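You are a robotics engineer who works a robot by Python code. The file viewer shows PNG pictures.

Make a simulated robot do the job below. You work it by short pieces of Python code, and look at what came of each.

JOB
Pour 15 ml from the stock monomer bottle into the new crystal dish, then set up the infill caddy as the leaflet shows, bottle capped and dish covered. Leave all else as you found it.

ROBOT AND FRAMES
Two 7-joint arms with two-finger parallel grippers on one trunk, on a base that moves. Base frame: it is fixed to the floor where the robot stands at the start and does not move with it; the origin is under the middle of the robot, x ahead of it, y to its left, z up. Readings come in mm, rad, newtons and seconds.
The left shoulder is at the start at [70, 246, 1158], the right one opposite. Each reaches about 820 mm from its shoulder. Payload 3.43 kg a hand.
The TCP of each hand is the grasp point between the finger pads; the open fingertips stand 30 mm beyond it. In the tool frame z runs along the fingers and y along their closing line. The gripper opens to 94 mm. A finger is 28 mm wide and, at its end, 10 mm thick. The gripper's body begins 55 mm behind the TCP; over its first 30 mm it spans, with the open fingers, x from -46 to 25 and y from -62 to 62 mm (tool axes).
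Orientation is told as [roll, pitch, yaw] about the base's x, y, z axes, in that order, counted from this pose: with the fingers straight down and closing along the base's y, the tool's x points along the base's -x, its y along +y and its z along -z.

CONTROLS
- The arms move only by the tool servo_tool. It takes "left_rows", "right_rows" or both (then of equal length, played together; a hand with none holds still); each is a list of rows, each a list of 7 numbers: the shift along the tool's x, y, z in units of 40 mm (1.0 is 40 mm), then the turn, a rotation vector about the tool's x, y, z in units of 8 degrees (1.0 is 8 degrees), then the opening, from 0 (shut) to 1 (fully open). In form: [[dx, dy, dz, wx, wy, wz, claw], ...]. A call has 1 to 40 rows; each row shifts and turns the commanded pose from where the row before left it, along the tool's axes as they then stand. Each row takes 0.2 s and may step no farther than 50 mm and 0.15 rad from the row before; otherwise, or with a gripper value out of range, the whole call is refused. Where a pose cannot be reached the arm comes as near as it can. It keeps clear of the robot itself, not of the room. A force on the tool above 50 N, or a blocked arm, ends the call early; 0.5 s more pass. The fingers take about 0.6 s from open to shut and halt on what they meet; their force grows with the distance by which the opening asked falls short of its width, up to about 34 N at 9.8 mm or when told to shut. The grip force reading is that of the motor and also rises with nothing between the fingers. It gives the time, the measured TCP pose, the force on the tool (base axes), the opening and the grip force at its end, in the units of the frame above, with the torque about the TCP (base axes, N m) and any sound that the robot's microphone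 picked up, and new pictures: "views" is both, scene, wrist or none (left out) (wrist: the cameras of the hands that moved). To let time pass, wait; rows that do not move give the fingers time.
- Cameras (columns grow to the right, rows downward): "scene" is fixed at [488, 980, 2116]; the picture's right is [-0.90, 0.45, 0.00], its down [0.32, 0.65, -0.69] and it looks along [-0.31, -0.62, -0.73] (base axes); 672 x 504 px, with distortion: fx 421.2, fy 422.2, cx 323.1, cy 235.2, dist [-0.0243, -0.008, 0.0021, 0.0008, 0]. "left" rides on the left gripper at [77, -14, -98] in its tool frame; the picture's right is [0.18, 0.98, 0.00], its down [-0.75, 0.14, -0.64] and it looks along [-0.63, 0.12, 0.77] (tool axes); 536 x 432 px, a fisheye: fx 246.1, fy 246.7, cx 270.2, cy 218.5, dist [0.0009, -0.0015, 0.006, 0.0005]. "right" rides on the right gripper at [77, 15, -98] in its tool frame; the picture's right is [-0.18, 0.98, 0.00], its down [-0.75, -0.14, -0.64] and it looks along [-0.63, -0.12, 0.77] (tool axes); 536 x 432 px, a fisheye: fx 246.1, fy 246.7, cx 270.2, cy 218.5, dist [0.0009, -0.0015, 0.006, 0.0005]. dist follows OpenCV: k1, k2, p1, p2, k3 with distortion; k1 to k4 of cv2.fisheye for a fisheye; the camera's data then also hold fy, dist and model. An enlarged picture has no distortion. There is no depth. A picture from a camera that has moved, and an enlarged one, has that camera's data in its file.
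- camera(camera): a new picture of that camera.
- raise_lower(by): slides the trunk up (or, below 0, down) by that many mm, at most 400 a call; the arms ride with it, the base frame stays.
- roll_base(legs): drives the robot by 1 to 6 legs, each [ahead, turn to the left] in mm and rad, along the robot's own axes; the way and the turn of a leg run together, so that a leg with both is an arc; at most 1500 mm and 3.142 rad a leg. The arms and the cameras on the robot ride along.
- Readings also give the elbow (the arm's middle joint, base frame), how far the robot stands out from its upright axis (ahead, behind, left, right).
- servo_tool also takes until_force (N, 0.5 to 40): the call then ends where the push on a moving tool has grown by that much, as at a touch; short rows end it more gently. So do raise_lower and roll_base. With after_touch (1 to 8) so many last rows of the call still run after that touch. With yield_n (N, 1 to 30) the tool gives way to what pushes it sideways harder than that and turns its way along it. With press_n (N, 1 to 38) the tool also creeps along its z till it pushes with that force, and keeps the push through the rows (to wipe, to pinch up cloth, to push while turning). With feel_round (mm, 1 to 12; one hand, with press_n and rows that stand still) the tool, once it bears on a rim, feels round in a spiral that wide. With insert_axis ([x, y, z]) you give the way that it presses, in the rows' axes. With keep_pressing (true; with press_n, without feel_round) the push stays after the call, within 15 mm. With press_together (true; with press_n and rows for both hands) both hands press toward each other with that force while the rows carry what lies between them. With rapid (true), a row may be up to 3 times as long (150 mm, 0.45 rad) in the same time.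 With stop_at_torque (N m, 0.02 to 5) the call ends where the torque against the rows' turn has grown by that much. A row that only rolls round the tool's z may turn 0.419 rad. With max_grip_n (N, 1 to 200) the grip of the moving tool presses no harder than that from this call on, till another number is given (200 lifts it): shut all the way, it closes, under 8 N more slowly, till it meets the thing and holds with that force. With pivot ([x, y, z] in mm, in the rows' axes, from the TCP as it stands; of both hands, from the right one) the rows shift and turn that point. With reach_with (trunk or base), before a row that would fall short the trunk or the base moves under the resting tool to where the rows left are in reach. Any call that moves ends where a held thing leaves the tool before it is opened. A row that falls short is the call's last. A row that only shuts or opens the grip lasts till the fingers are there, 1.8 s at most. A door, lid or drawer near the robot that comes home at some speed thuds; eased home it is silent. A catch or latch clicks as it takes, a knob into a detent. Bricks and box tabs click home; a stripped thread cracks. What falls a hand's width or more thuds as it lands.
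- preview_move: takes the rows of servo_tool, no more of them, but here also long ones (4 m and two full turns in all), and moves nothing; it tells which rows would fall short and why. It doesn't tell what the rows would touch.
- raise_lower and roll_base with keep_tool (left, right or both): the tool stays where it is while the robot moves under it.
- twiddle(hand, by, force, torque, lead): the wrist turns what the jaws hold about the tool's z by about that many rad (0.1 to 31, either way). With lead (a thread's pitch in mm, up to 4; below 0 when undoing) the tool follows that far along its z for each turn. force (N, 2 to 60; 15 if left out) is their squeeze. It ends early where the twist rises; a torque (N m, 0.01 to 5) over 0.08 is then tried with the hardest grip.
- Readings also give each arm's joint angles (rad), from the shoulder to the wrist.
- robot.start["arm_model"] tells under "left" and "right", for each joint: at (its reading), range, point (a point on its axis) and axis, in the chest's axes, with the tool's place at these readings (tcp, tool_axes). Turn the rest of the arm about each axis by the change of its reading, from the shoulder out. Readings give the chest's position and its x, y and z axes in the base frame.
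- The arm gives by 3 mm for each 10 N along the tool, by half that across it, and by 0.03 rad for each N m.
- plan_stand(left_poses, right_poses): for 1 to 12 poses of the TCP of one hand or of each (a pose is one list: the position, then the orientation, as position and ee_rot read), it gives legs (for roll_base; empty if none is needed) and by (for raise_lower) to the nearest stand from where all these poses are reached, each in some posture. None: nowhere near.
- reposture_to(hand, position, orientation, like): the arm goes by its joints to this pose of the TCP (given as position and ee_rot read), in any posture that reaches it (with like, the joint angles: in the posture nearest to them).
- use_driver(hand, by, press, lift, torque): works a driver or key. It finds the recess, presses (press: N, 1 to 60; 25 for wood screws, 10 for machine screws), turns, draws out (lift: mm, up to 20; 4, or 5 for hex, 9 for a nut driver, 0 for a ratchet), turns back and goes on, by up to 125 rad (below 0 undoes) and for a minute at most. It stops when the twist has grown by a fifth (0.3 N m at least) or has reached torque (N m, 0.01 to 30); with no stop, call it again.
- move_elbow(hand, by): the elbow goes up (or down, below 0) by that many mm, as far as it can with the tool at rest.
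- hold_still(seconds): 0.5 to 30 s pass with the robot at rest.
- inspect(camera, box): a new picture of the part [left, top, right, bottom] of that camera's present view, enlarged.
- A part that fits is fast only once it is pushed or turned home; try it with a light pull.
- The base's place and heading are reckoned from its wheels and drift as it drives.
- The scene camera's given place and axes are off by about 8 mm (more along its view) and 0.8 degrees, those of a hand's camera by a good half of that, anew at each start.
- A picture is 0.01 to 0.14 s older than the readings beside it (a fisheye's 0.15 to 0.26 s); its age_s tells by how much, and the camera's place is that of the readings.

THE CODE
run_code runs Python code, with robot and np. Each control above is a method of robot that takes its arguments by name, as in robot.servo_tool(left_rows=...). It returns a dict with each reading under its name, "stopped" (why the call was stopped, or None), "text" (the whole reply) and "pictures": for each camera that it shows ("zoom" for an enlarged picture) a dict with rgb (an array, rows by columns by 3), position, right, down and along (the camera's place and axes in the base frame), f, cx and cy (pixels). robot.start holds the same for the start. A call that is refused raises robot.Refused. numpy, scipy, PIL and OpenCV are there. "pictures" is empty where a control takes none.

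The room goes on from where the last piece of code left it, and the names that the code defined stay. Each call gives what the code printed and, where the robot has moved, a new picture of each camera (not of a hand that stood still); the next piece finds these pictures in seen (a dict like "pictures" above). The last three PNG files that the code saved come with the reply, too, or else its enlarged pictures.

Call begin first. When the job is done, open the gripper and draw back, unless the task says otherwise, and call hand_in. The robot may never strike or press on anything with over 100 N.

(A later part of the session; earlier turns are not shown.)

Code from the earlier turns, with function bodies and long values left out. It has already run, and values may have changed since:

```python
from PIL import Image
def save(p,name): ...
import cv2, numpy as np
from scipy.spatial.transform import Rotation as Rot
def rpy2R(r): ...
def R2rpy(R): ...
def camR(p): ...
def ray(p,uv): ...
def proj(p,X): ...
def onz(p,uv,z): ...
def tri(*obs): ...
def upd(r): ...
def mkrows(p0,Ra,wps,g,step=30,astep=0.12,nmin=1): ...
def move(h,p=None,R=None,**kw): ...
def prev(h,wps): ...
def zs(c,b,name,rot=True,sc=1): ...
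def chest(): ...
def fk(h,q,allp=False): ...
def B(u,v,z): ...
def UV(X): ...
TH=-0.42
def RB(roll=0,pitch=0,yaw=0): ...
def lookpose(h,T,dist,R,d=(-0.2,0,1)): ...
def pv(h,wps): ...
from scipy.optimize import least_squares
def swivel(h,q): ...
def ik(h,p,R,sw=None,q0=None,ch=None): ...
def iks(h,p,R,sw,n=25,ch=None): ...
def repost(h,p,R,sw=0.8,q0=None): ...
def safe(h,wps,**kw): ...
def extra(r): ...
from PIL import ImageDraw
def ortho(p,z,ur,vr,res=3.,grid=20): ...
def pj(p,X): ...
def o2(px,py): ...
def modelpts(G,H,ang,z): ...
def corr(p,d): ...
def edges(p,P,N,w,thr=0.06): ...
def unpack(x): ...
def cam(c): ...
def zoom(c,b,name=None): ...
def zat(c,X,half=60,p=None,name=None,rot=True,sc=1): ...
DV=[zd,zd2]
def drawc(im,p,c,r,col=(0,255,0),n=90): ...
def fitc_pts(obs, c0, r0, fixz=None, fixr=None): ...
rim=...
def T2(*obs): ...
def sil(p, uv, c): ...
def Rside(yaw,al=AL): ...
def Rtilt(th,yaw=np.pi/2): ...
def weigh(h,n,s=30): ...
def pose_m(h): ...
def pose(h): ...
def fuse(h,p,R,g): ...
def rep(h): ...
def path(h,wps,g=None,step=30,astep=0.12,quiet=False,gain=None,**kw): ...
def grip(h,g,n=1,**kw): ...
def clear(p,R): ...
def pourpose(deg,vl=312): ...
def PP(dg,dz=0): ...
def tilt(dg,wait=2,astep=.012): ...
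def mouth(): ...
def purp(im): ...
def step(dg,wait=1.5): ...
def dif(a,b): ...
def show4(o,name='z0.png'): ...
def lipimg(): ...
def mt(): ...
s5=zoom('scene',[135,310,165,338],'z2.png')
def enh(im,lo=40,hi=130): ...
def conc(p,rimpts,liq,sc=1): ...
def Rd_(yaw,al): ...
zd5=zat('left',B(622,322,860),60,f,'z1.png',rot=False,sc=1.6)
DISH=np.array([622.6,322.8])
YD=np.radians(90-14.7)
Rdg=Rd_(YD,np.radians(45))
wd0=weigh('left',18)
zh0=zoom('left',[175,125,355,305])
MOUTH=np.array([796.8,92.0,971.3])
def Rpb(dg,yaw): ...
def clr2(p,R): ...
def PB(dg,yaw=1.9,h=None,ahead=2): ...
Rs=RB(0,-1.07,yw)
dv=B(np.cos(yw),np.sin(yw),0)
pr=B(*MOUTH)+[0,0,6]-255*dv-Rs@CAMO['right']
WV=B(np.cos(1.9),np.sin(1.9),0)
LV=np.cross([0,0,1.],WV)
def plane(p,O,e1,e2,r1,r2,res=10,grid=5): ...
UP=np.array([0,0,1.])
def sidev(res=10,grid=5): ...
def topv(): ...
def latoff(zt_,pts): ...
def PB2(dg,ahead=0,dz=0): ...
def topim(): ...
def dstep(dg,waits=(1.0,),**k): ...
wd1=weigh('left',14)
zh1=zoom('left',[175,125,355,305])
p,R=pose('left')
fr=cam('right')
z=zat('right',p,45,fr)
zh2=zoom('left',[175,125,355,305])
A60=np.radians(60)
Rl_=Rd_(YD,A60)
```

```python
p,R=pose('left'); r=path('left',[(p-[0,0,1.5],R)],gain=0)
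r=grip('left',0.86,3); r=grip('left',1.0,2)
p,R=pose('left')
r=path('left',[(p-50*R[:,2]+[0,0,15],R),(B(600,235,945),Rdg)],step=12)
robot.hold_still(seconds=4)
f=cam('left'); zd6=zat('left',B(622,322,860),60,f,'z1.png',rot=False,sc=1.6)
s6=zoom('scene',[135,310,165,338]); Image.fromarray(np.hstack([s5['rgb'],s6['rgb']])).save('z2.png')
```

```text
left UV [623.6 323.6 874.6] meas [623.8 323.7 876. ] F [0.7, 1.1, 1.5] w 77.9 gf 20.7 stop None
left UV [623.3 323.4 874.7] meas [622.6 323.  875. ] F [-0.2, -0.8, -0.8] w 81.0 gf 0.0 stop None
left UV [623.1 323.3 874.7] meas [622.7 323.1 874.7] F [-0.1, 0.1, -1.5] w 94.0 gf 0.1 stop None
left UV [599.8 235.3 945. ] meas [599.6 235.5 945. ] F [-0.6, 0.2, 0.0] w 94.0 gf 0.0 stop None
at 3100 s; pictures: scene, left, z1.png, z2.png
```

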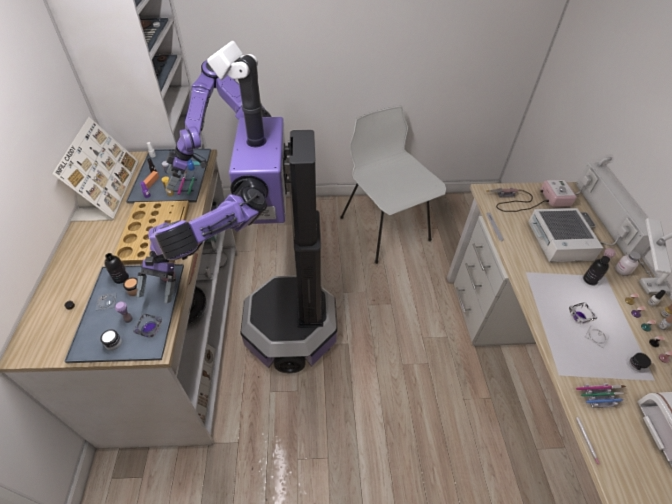

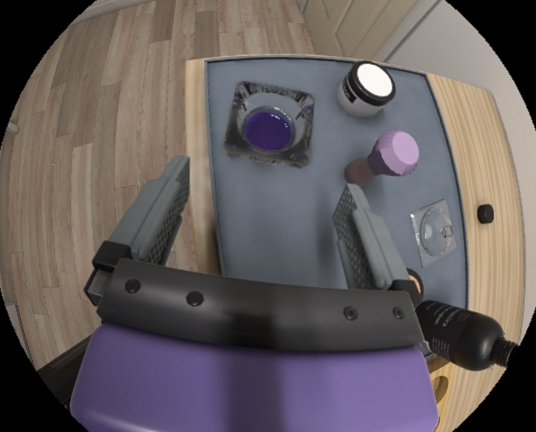

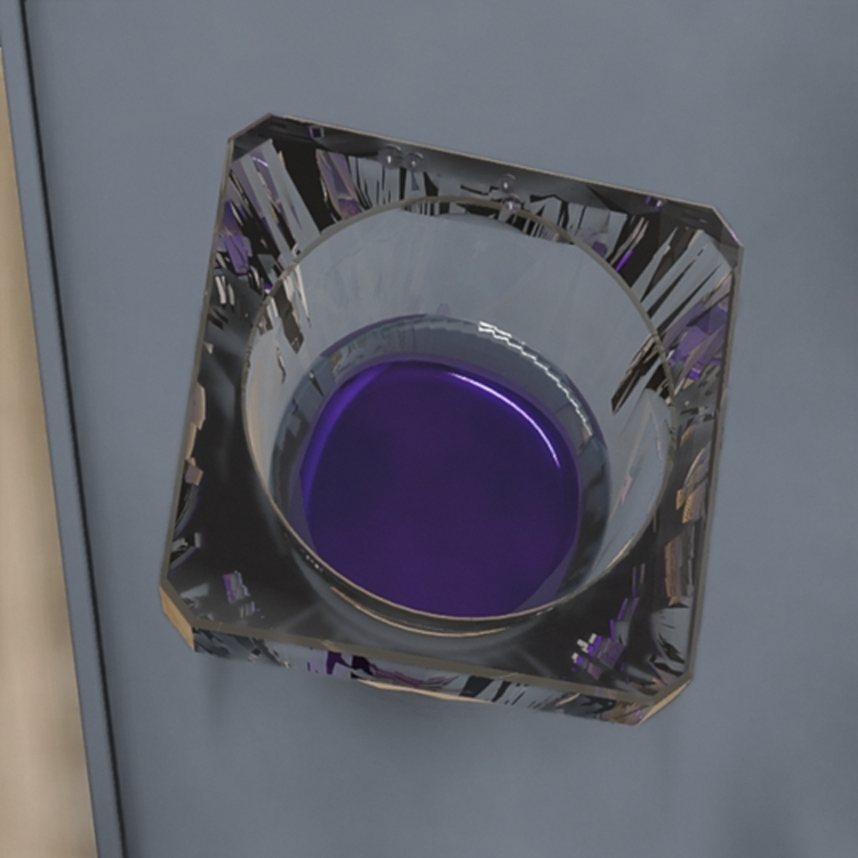

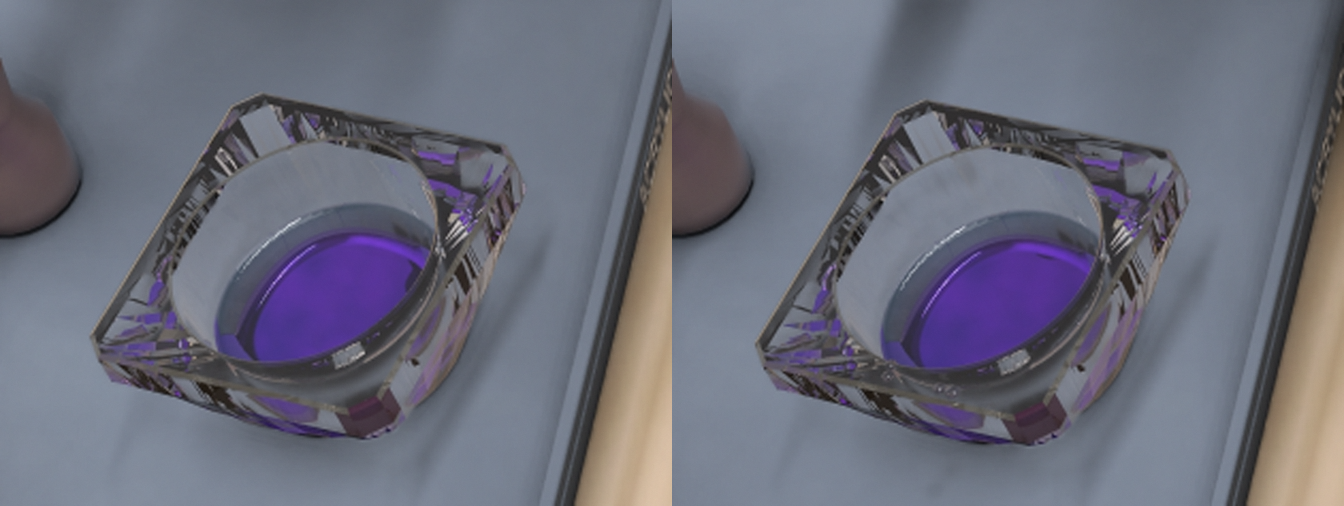

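```python
def dishpose(z,cs_px):
    cs=np.array([UV(onz(z,a,877.5)) for a in cs_px]); c=cs.mean(0)[:2]
    wd=(np.linalg.norm((cs[1]+cs[2])/2-(cs[5]+cs[6])/2)+np.linalg.norm((cs[3]+cs[4])/2-(cs[0]+cs[7])/2))/2
    return c,wd
c5,wd5=dishpose(zd5,[(268,107),(222,132),(143,585),(177,626),(643,713),(680,688),(741,251),(713,208)])
c6,wd6=dishpose(zd6,[(272,113),(228,139),(160,585),(193,626),(655,706),(692,681),(743,248),(716,205)])
print(c5,wd5,c6,wd6)
def unwrap(z,c,wd,ang=(40,130)):
    cp=UV(z['position']); k=73.7/wd   # rescale so that the dish has its known width
    c3=cp+(np.r_[c,877.5]-cp)*k
    a=np.radians(np.linspace(*ang,450)); dz=np.arange(3,-36,-1/16.)
    A,Dz=np.meshgrid(a,dz); r_=np.interp(Dz,[-32,0],[23.7,29.5])
    Xuv=np.stack([c3[0]+r_*np.cos(A),c3[1]+r_*np.sin(A),c3[2]+.8+Dz],-1).reshape(-1,3)
    X=Xuv@Rot.from_euler('z',TH).as_matrix().T
    uv=pj(z,X).reshape(*A.shape,2).astype(np.float32)
    im=Image.fromarray(enh(cv2.remap(z['rgb'],uv[...,0],uv[...,1],cv2.INTER_CUBIC),30,140)); d=ImageDraw.Draw(im)
    for t in range(0,36,2): y=(3+t)*16; d.line([0,y,10,y],fill=(255,0,0)); d.line([440,y,450,y],fill=(255,0,0)); d.text((12,y-5),str(t),fill=(255,0,0))
    return np.array(im)
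cD,wD=rim[0][:2],73.7
Image.fromarray(np.hstack([unwrap(zd5,c5,wd5),unwrap(zd6,c6,wd6),unwrap(DV[1],np.array([622.2,321.3]),73.7,(-20,70))])).save('z0.png')
```

```text
[622.96  323.849] 73.7312410323296 [624.576 324.529] 73.71782720579773
at 3100 s; pictures: z0.png
```

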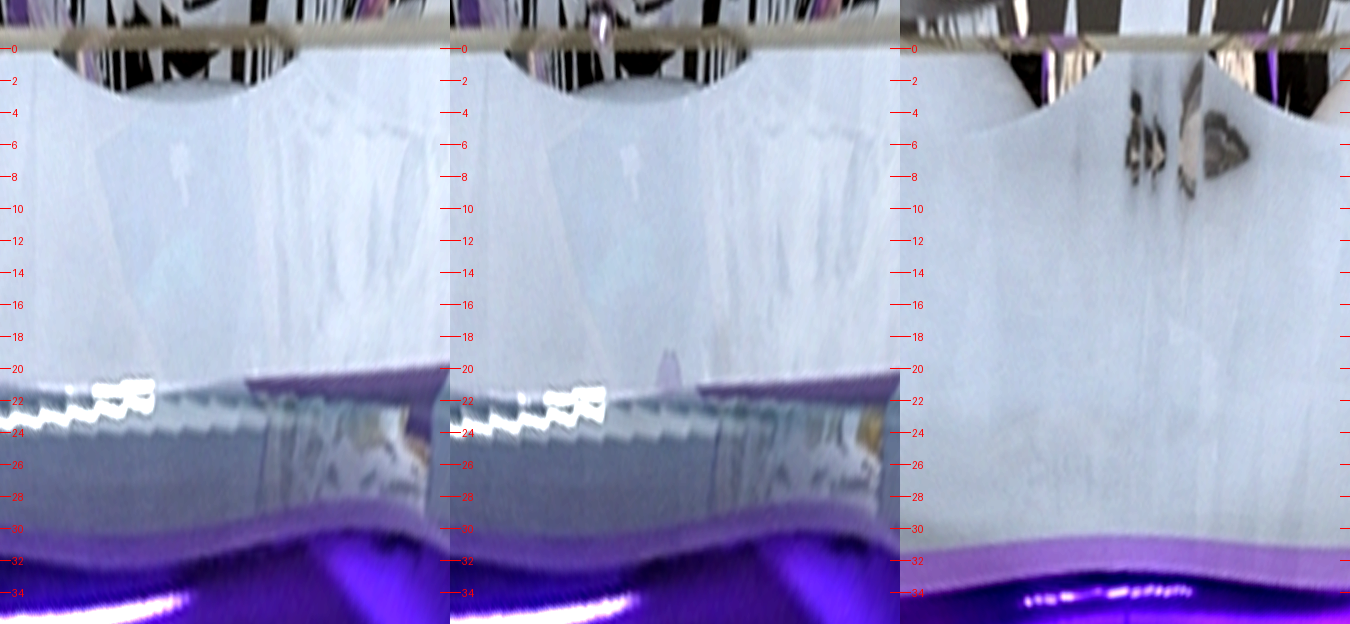

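```python
DISH=np.array([624.0,323.6])
cs=np.array([UV(onz(zd6,a,877.5)) for a in [(272,113),(228,139),(160,585),(193,626),(655,706),(692,681),(743,248),(716,205)]])
d=(cs[1]-cs[2])+(cs[6]-cs[5]); YD=np.arctan2(d[1],d[0]); print(np.degrees(YD)); Rdg=Rd_(YD,np.radians(45))
pd_=B(*DISH,873)
r=path('left',[(pd_-60*Rdg[:,2]+[0,0,5],Rdg)],step=15,quiet=True)
r=path('left',[(pd_,Rdg)],step=6,until_force=4)
assert not r['stopped']
r=grip('left',0.0,max_grip_n=20); r=grip('left',0.0,3,max_grip_n=200)
r=path('left',[(pd_+[0,0,15],Rdg)],step=4)
r=safe('left',[(pd_+[0,0,120],Rdg),(B(640,150,1035),Rdg),PB(0,1.3,h=70),PB(10,1.6,h=55),PB(25,1.9,h=36)],step=12,astep=.035)
r=safe('right',[(pr-40*dv,Rs),(pr,Rs)],step=25)
robot.hold_still(seconds=1)
p,R=pose('left'); fr=cam('right'); z=zat('right',B(*MOUTH)-20*WV+25*UP,45,fr)
plane(z,B(*MOUTH),-WV,UP,(-20,85),(-20,60),10,10).save('z0.png')
zt_=topv(); Image.fromarray(zt_['rgb']).resize((1072,1072),Image.BICUBIC).save('z1.png')
```

```text
75.56389836686529
left UV [623.7 323.8 872.7] meas [623.3 324.2 872.1] F [-1.1, 0.0, -0.4] w 94.0 gf 0.1 stop None
left UV [623.6 324.  872.6] meas [623.2 324.5 872.4] F [-0.3, -0.2, 0.5] w 77.7 gf 20.6 stop None
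left UV [623.4 324.2 872.6] meas [622.8 324.5 872.5] F [0.9, 0.4, 0.0] w 77.6 gf 33.3 stop None
left UV [624.  323.4 887.9] meas [624.  323.1 887.7] F [0.4, 0.0, -2.8] w 77.6 gf 32.7 stop None
left UV [ 806.7   60.9 1020.7] meas [ 806.1   60.9 1021.5] F [-0.8, 0.6, -2.2] w 77.6 gf 33.2 stop None
right UV [676.4  35.  997.4] meas [676.3  34.9 997.1] F [-0.1, 0.0, -0.3] w 93.7 gf 0.2 stop None
at 3125 s; pictures: scene, right, left, z0.png, z1.png
```

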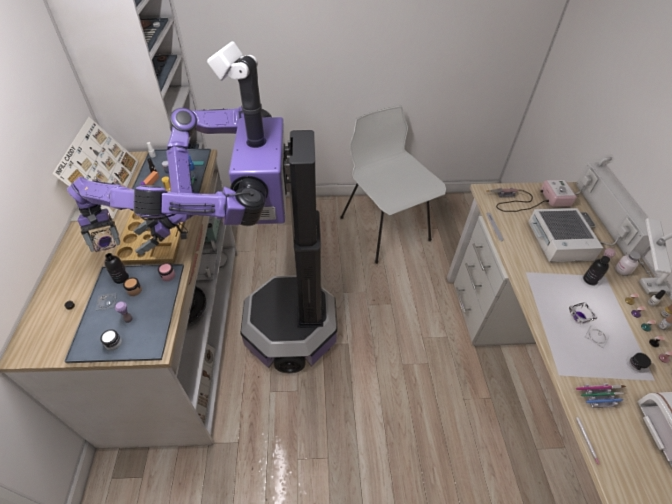

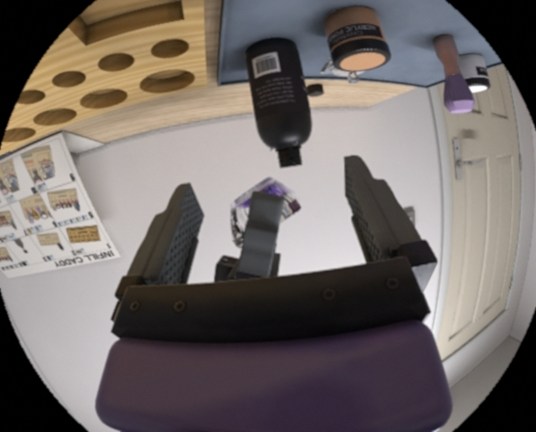

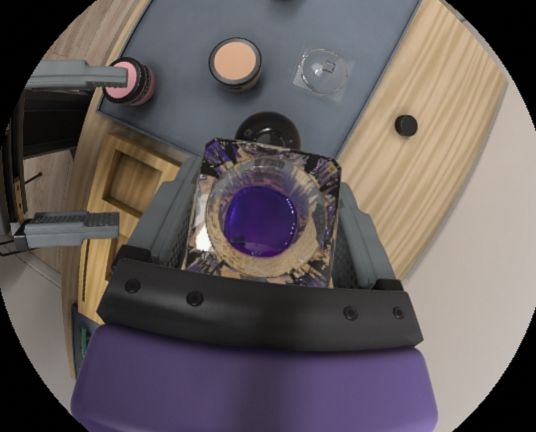

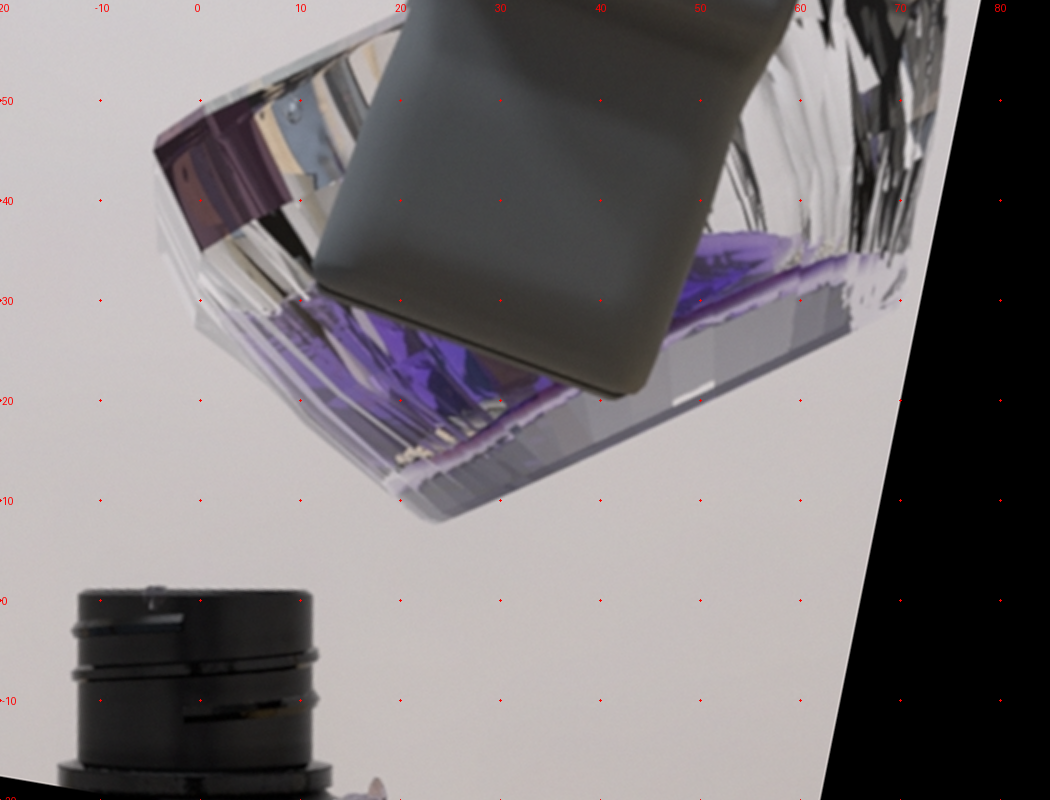

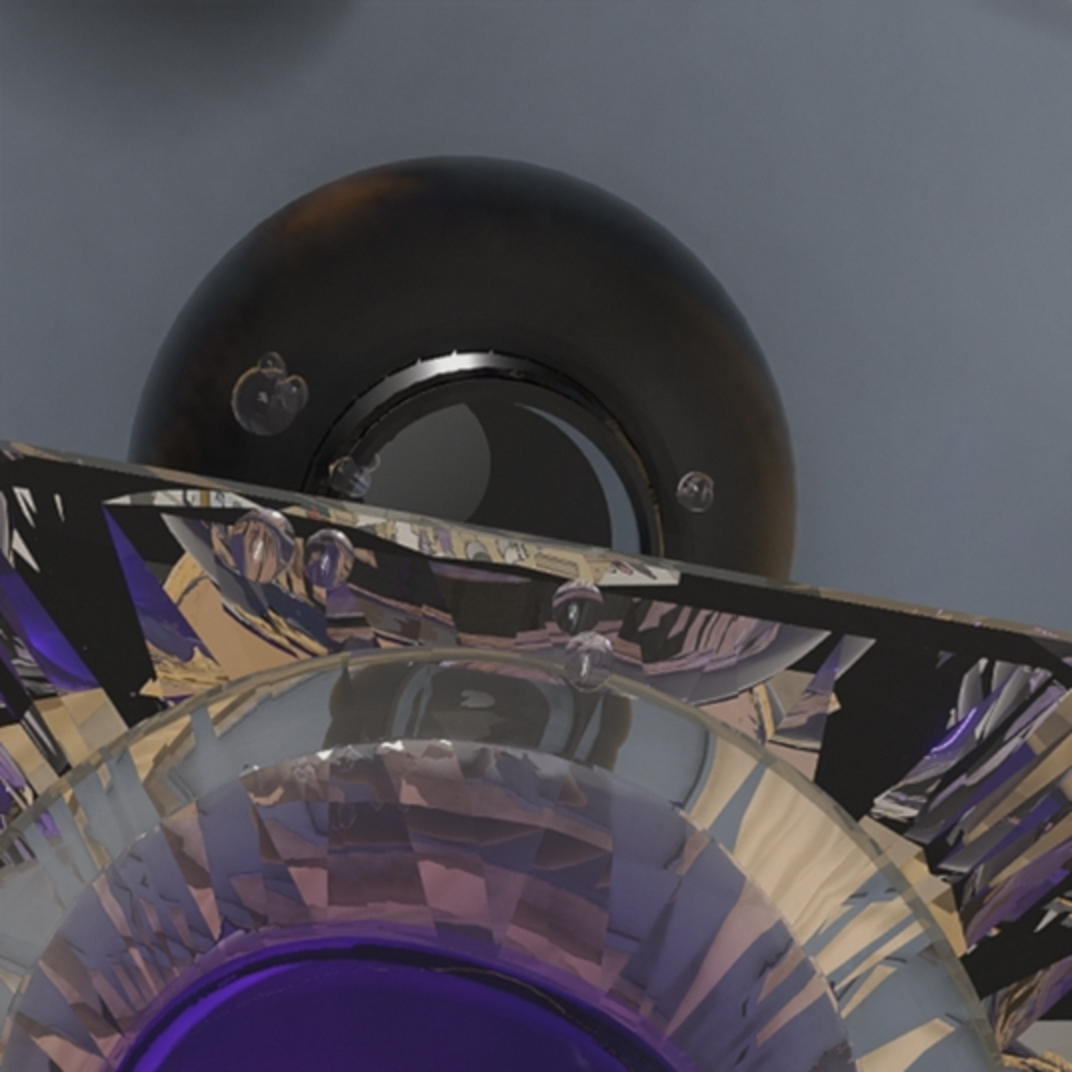

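```python
p,R=pose_m('left'); DA=Rdg.T@[0,0,1.]; DW=Rdg.T@B(np.cos(YD),np.sin(YD),0); DE=np.cross(DA,DW)
P0=p+R@(5.8*DA); n=R@DA; Q=[]
for a in [(440,654),(230,695),(680,702),(850,832),(50,807),(958,1000)]:
    o,d=ray(zt_,np.array(a)/2); X=o+d*((P0-o)@n)/(d@n); Q.append([(X-P0)@(R@DW),(X-P0)@(R@DE)])
Q=np.array(Q); s=least_squares(lambda x:np.hypot(*(Q-x[:2]).T)-x[2],[0,0,29.5]); print('rim centre in hand',s.x)
EDGE=5.8*DA+(s.x[0]+s.x[2]+7.4)*DW+s.x[1]*DE
lo=latoff(zt_,[(490,388),(638,540),(590,435),(400,425),(365,470)])
p,R=pose('left'); ET=R.T@(B(*MOUTH)+3.7*WV+38.7*UP+lo*LV-p)
def PB2(dg,ahead=-1,dz=0):
    R=Rpb(dg,1.9); h=np.interp(dg,[25,32,38,42,46,50],[19,14.5,12,10.7,9.7,8.8])+dz
    return B(*MOUTH)+ahead*WV+h*UP-R@ET,R
r=path('left',[PB2(32,dz=3)],step=4,astep=.015,gain=0,quiet=True)
r=path('left',[PB2(40)],step=2,astep=.007,gain=0,quiet=True)
robot.hold_still(seconds=1)
sidev(14).save('z0.png'); zt_=topv(); Image.fromarray(zt_['rgb']).resize((1072,1072),Image.BICUBIC).save('z1.png')
```

```text
rim centre in hand [ 3.138 -1.673 28.73 ]
mouth [796.317  92.852 971.3     9.934] 0.07 edge-mouth: ahead 3.7674434482178754 lat -0.45094825287997237 up 38.176459031958075
at 3133 s; pictures: scene, left, z0.png, z1.png
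```

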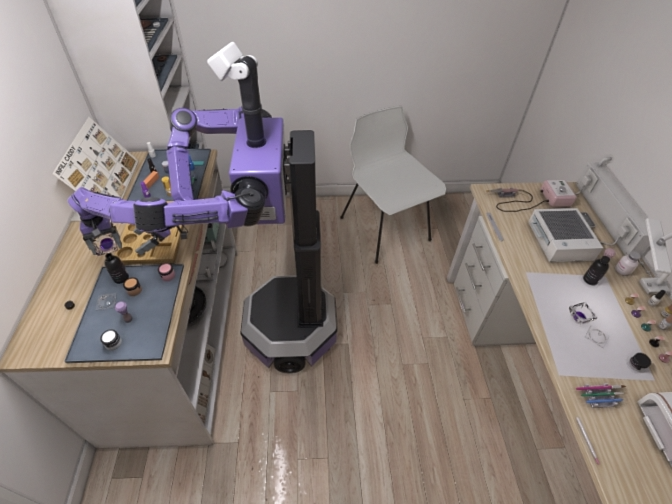

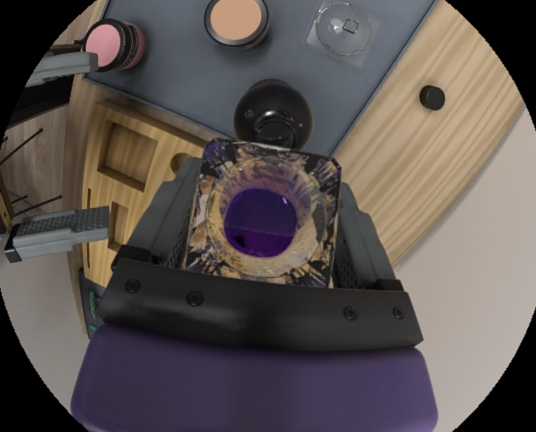

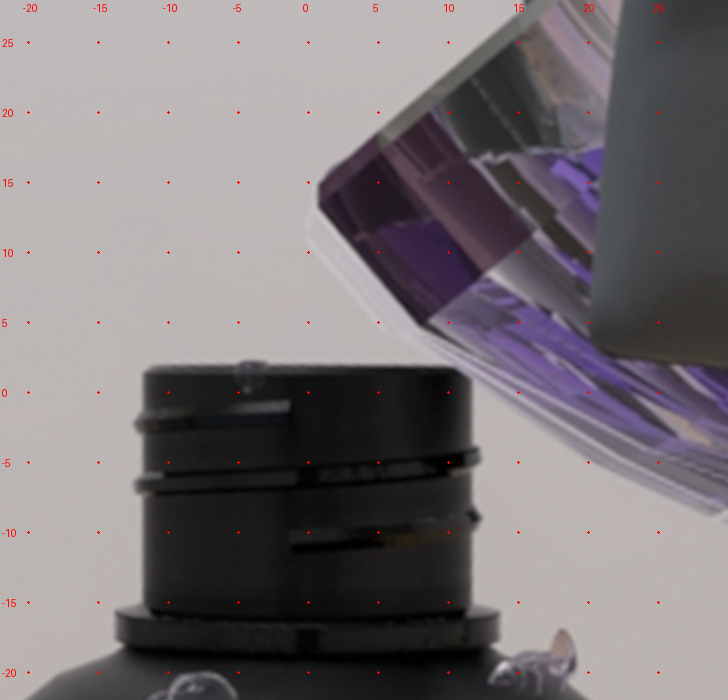

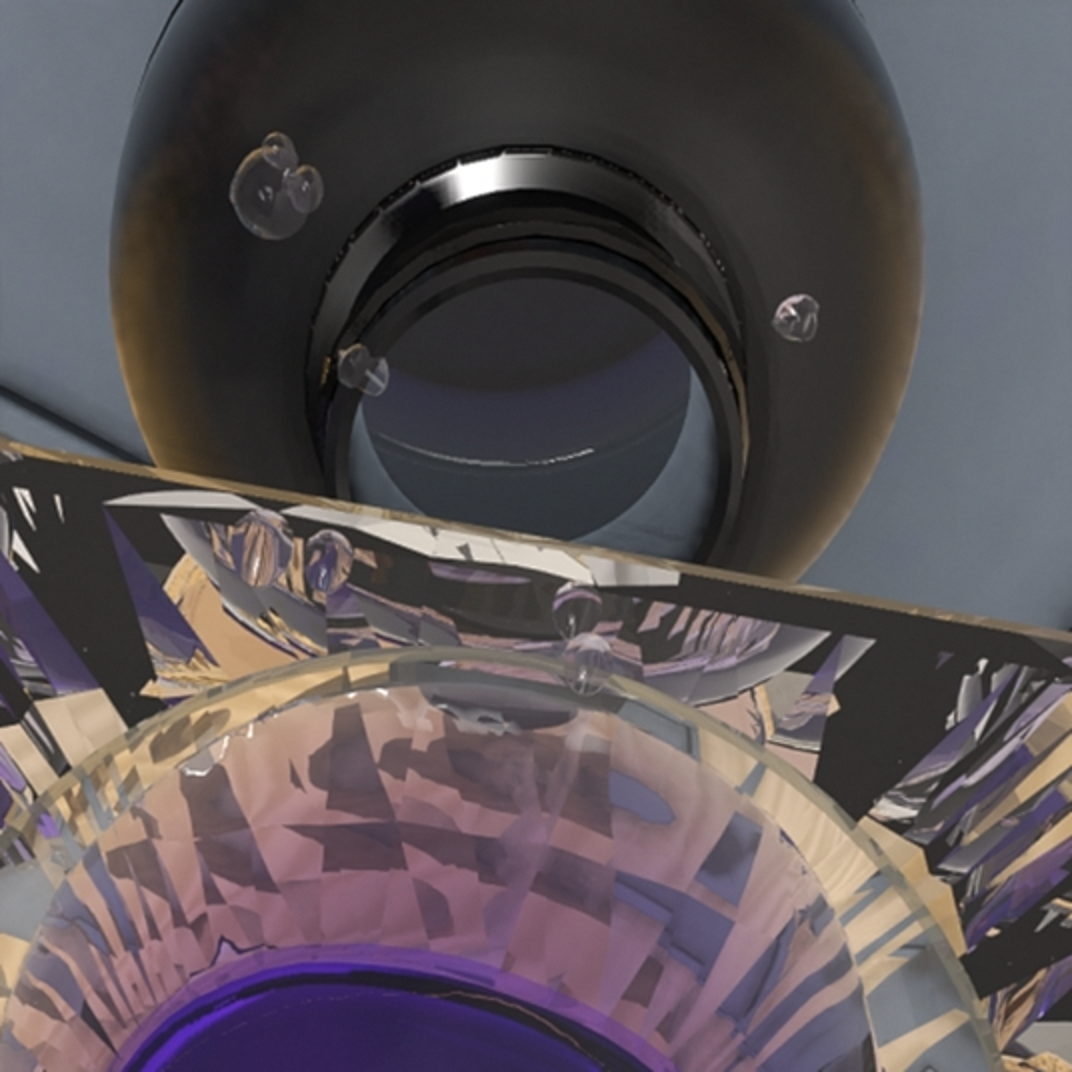

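```python
def dstep(dg,waits=(1.0,),astep=.004,**k):
    r=path('left',[PB2(dg,**k)],step=2,astep=astep,gain=0,quiet=True)
    rows=[]
    for w_ in waits:
        if w_: robot.hold_still(seconds=w_)
        rows.append(np.hstack([cv2.resize(np.array(sidev(10,0)),(520,500)),cv2.resize(topv()['rgb'],(500,500))]))
    Image.fromarray(np.vstack(rows)).save('z0.png')
dstep(42,(0,1.5),dz=.7)
```

```text
at 3136 s; pictures: scene, z0.png
```

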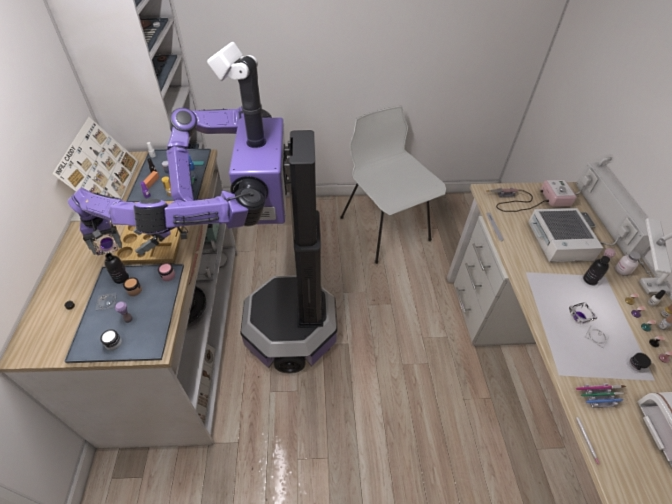

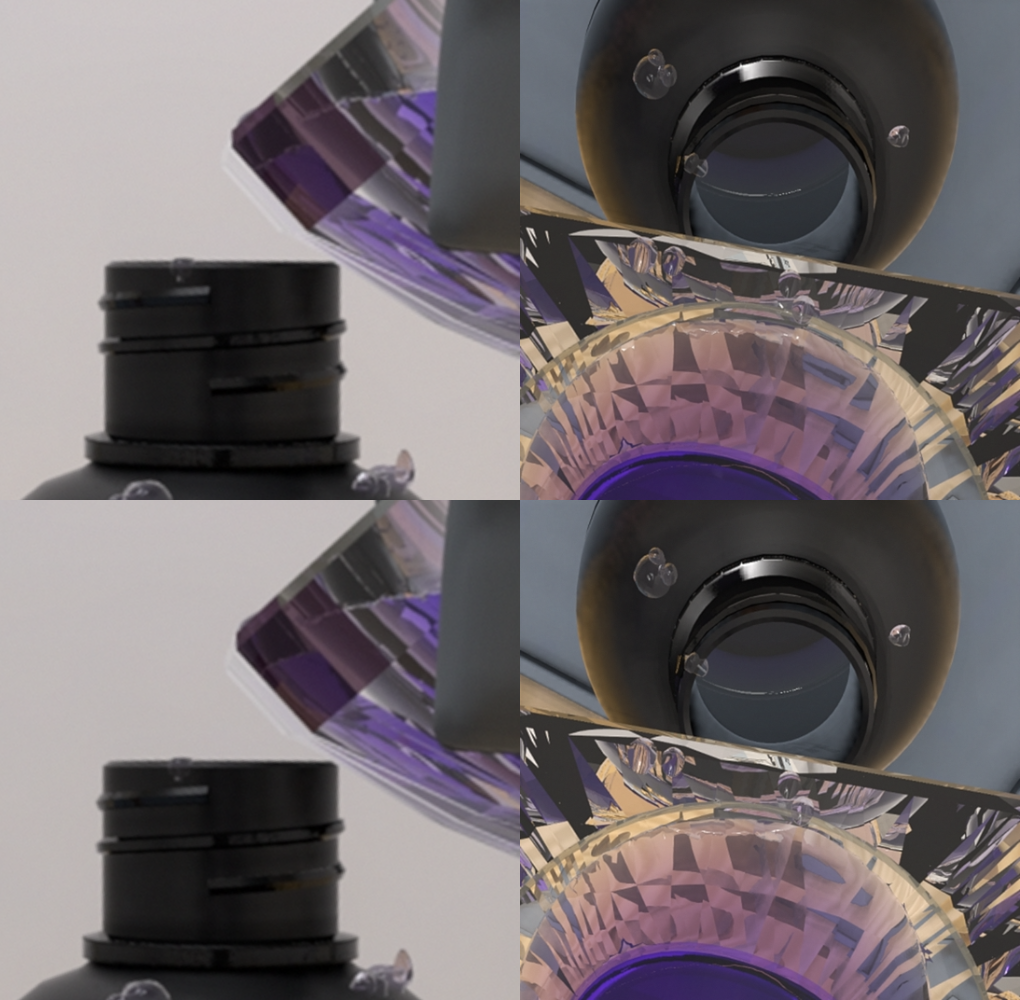

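```python
dstep(43.5,(0,1.5),dz=1.2,ahead=-.5)
```

```text
at 3139 s; pictures: scene, z0.png
```

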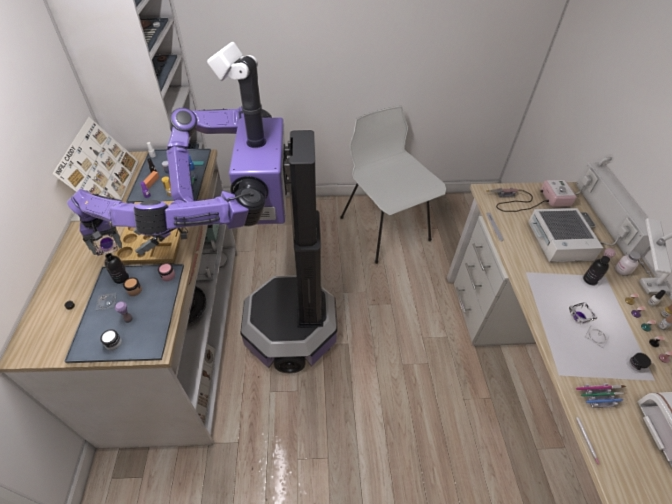

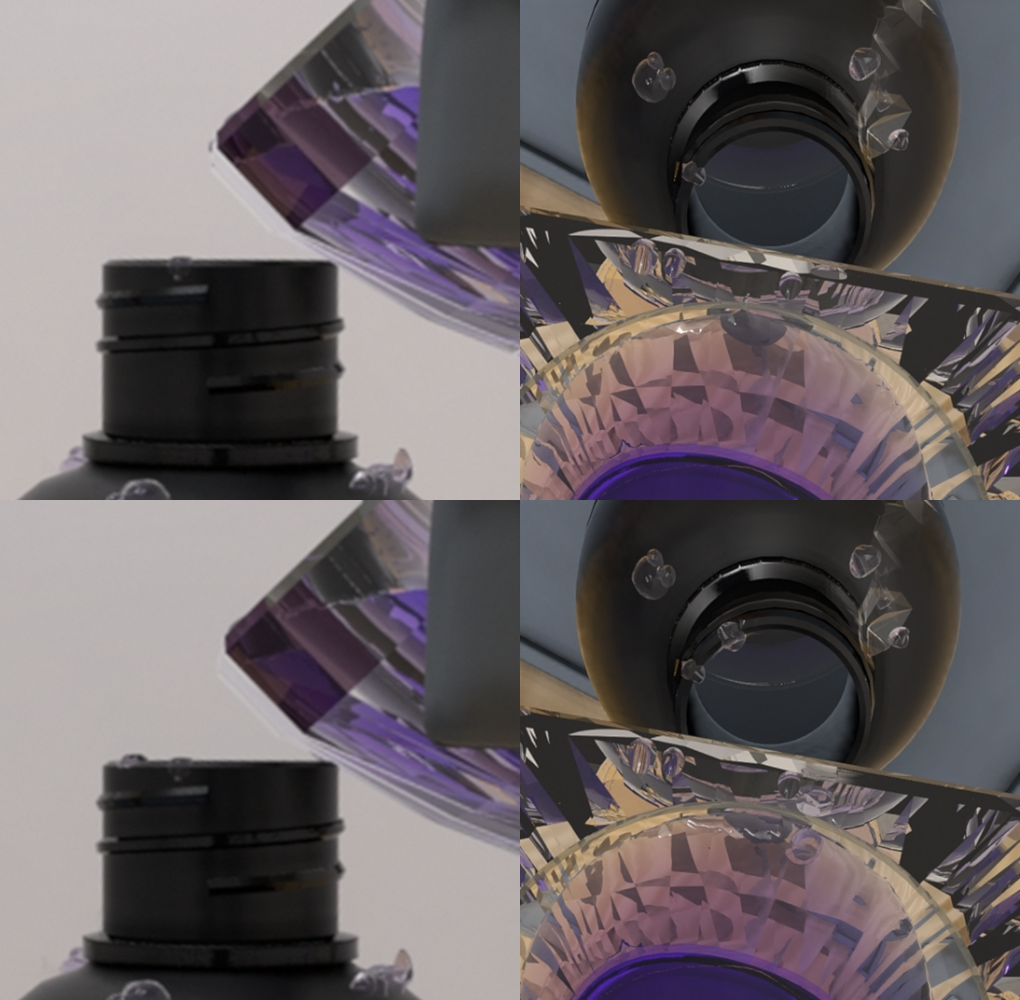

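```python
r=path('left',[PB2(42,ahead=-3.6,dz=-.2)],step=1.5,astep=.01,gain=0,quiet=True)
robot.hold_still(seconds=.7)
a=np.hstack([cv2.resize(np.array(sidev(10,0)),(520,500)),cv2.resize(topv()['rgb'],(500,500))]); Image.fromarray(a).save('z1.png')
dstep(45.5,(0,.6,1.5),astep=.008,dz=-.2,ahead=-3.6)
```

```text
at 3145 s; pictures: scene, z1.png, z0.png
```

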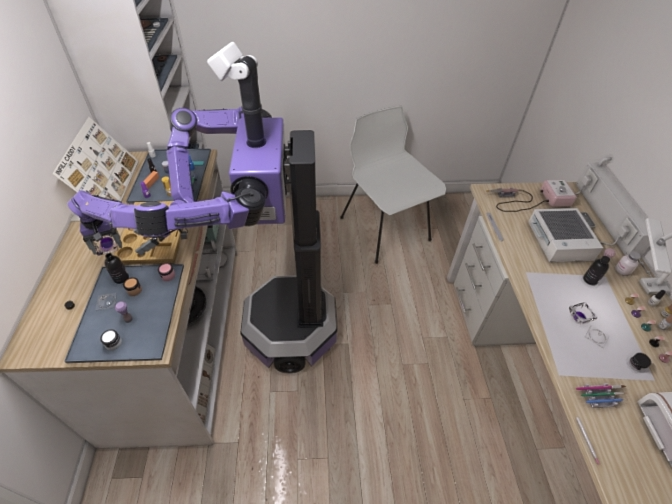

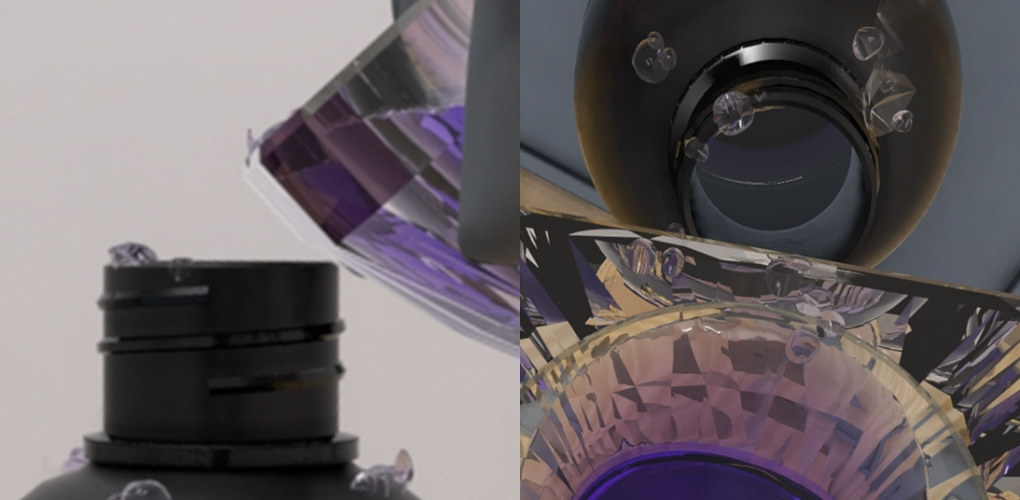

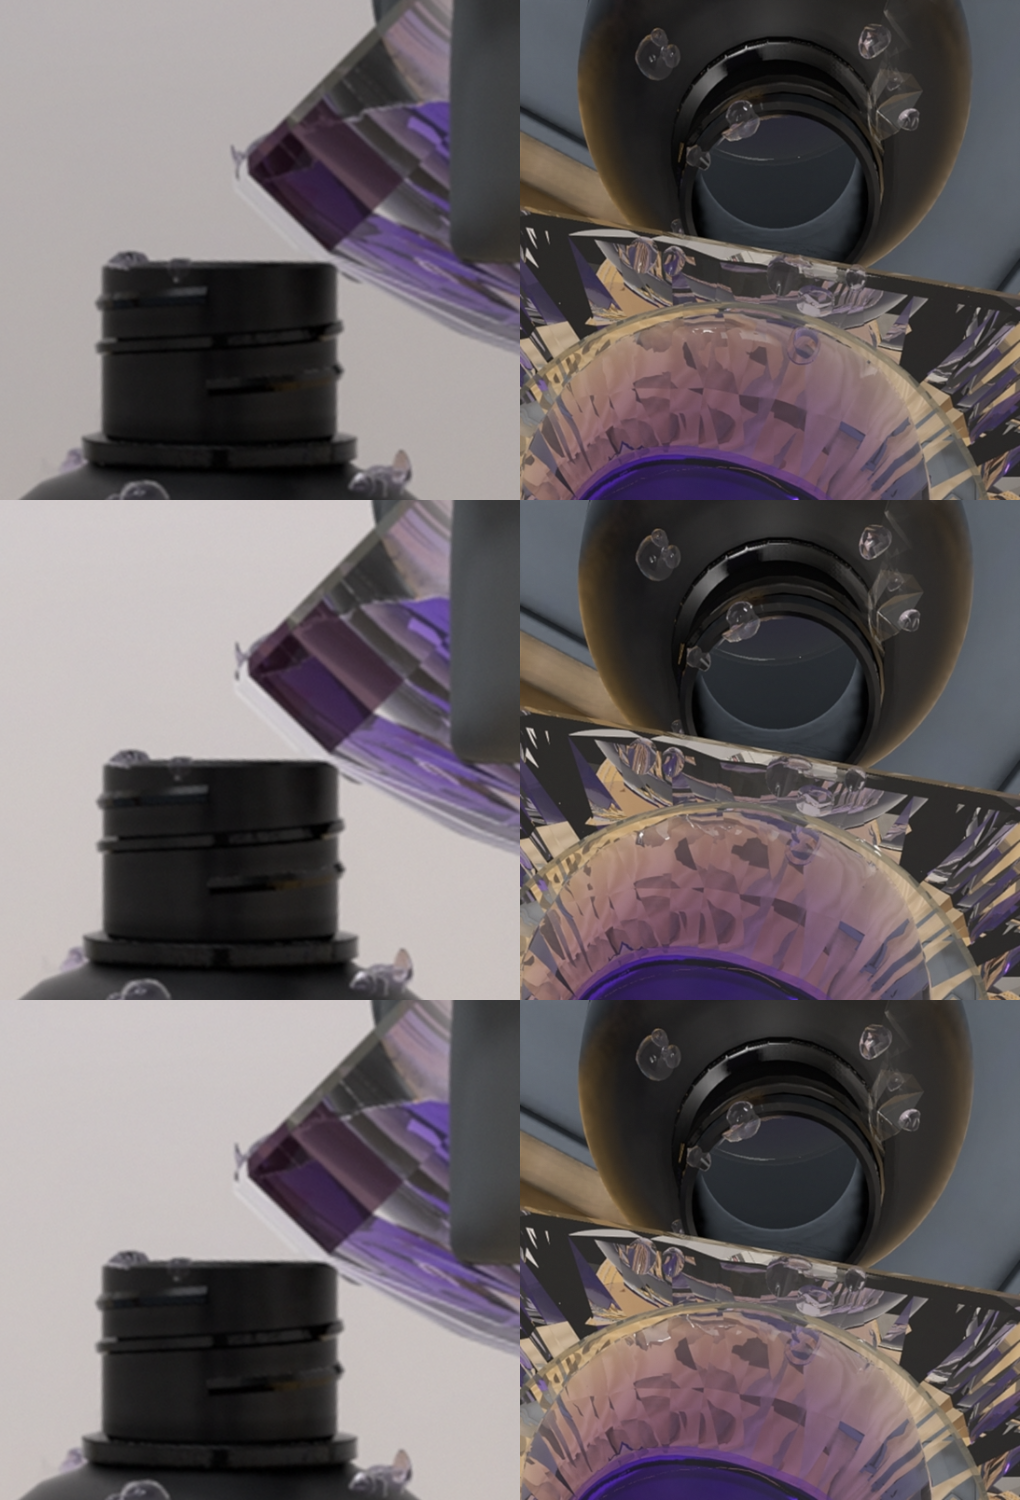

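```python
r=path('left',[PB2(39,ahead=-3.6,dz=1.5),PB2(32,ahead=-3,dz=5)],step=3,astep=.02,gain=0,quiet=True)
r=path('left',[PB(22,1.9,h=42),PB(10,1.9,h=55),PB(0,1.9,h=70)],step=8,astep=.025,quiet=True,gain=0)
robot.hold_still(seconds=6)
zh3=zoom('left',[175,125,355,305]); Image.fromarray(zh3['rgb']).resize((1072,1072),Image.BICUBIC).save('z1.png'); PH3=pose_m('left')
```

```text
at 3159 s; pictures: scene, left, z1.png
```

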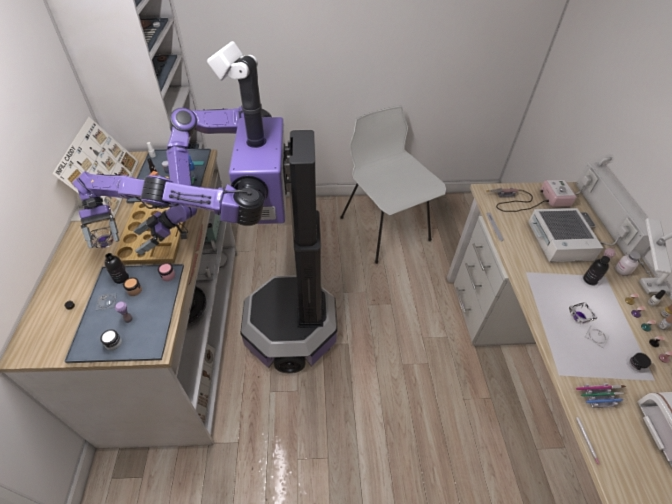

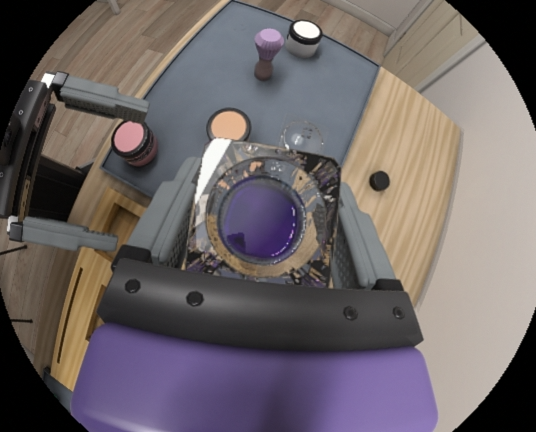

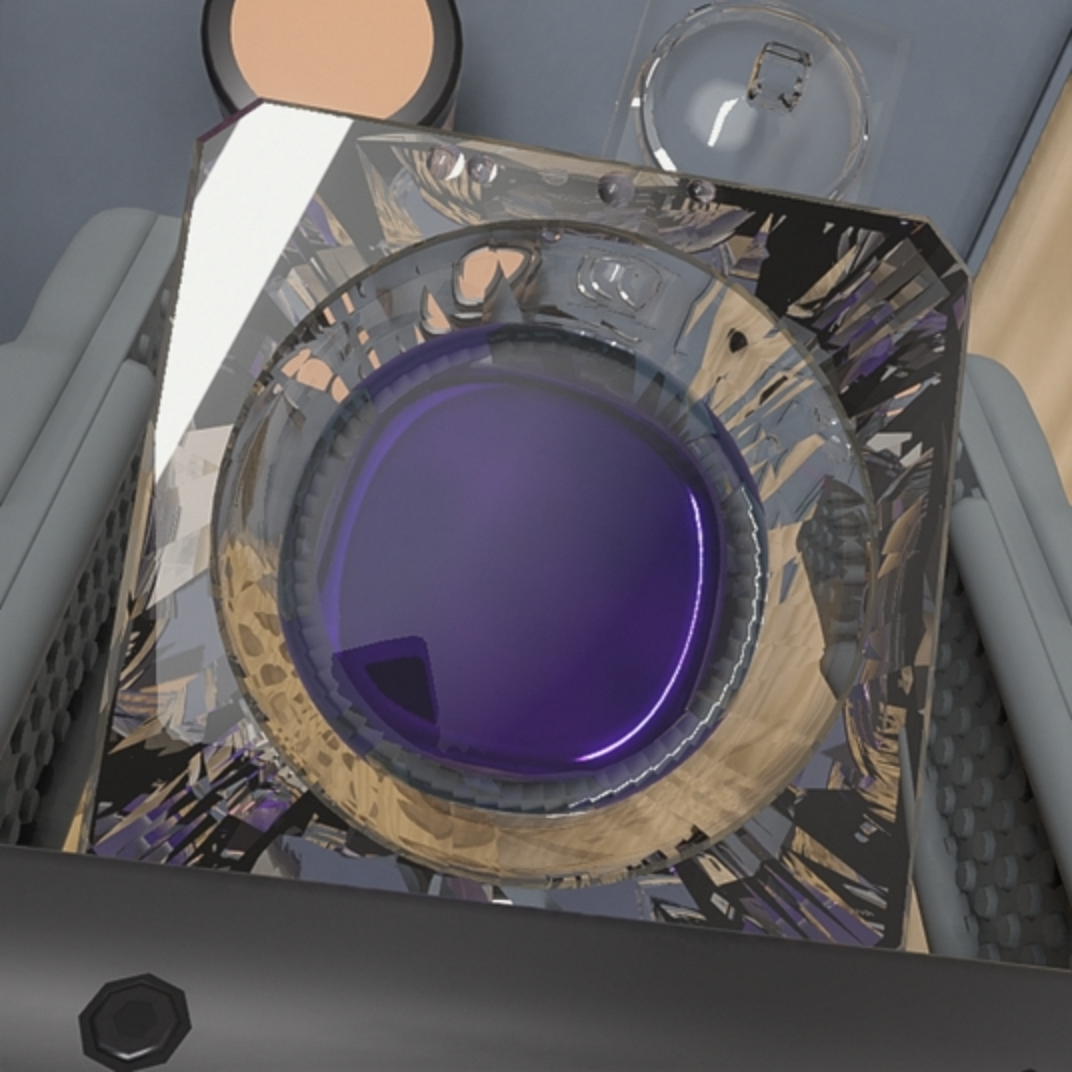

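```python
r=path('left',[PB(10,1.9,h=55),PB(22,1.9,h=42),PB2(32,ahead=-3.6,dz=5)],step=8,astep=.025,quiet=True,gain=0)
r=path('left',[PB2(37,ahead=-3.6,dz=2)],step=2,astep=.012,quiet=True,gain=0)
dstep(41.5,(1.5,),astep=.008,dz=0,ahead=-3.6)
```

```text
at 3170 s; pictures: scene, left, z0.png
```

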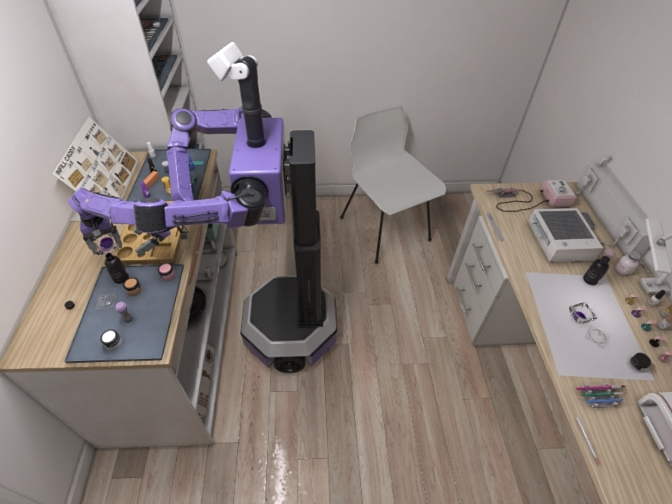

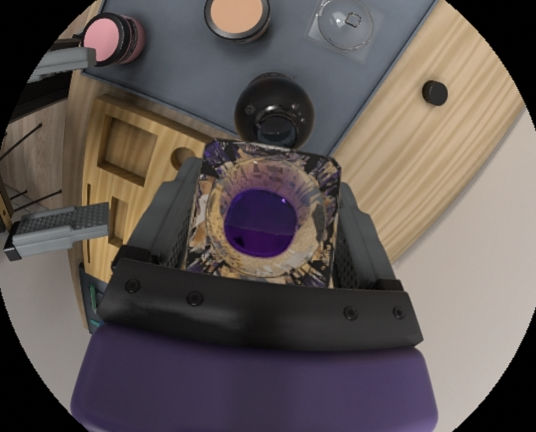

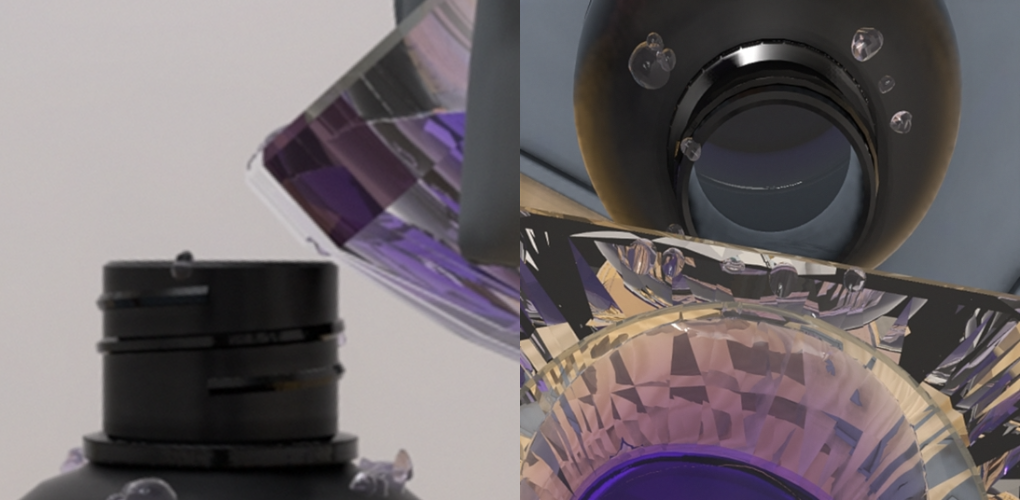

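```python
r=path('left',[PB2(44.5,ahead=-3.6,dz=-.2)],step=2,astep=.008,quiet=True,gain=0)
dstep(46.8,(0,1.5),astep=.006,dz=-.2,ahead=-3.6)
r=path('left',[PB2(39,ahead=-3.6,dz=1.5),PB2(32,ahead=-3,dz=5)],step=3,astep=.02,gain=0,quiet=True)
r=path('left',[PB(22,1.9,h=42),PB(10,1.9,h=55),PB(0,1.9,h=70)],step=8,astep=.025,quiet=True,gain=0)
robot.hold_still(seconds=6)
zh4=zoom('left',[175,125,355,305]); Image.fromarray(zh4['rgb']).resize((1072,1072),Image.BICUBIC).save('z1.png'); PH4=pose_m('left')
```

```text
at 3190 s; pictures: scene, left, z0.png, z1.png
```

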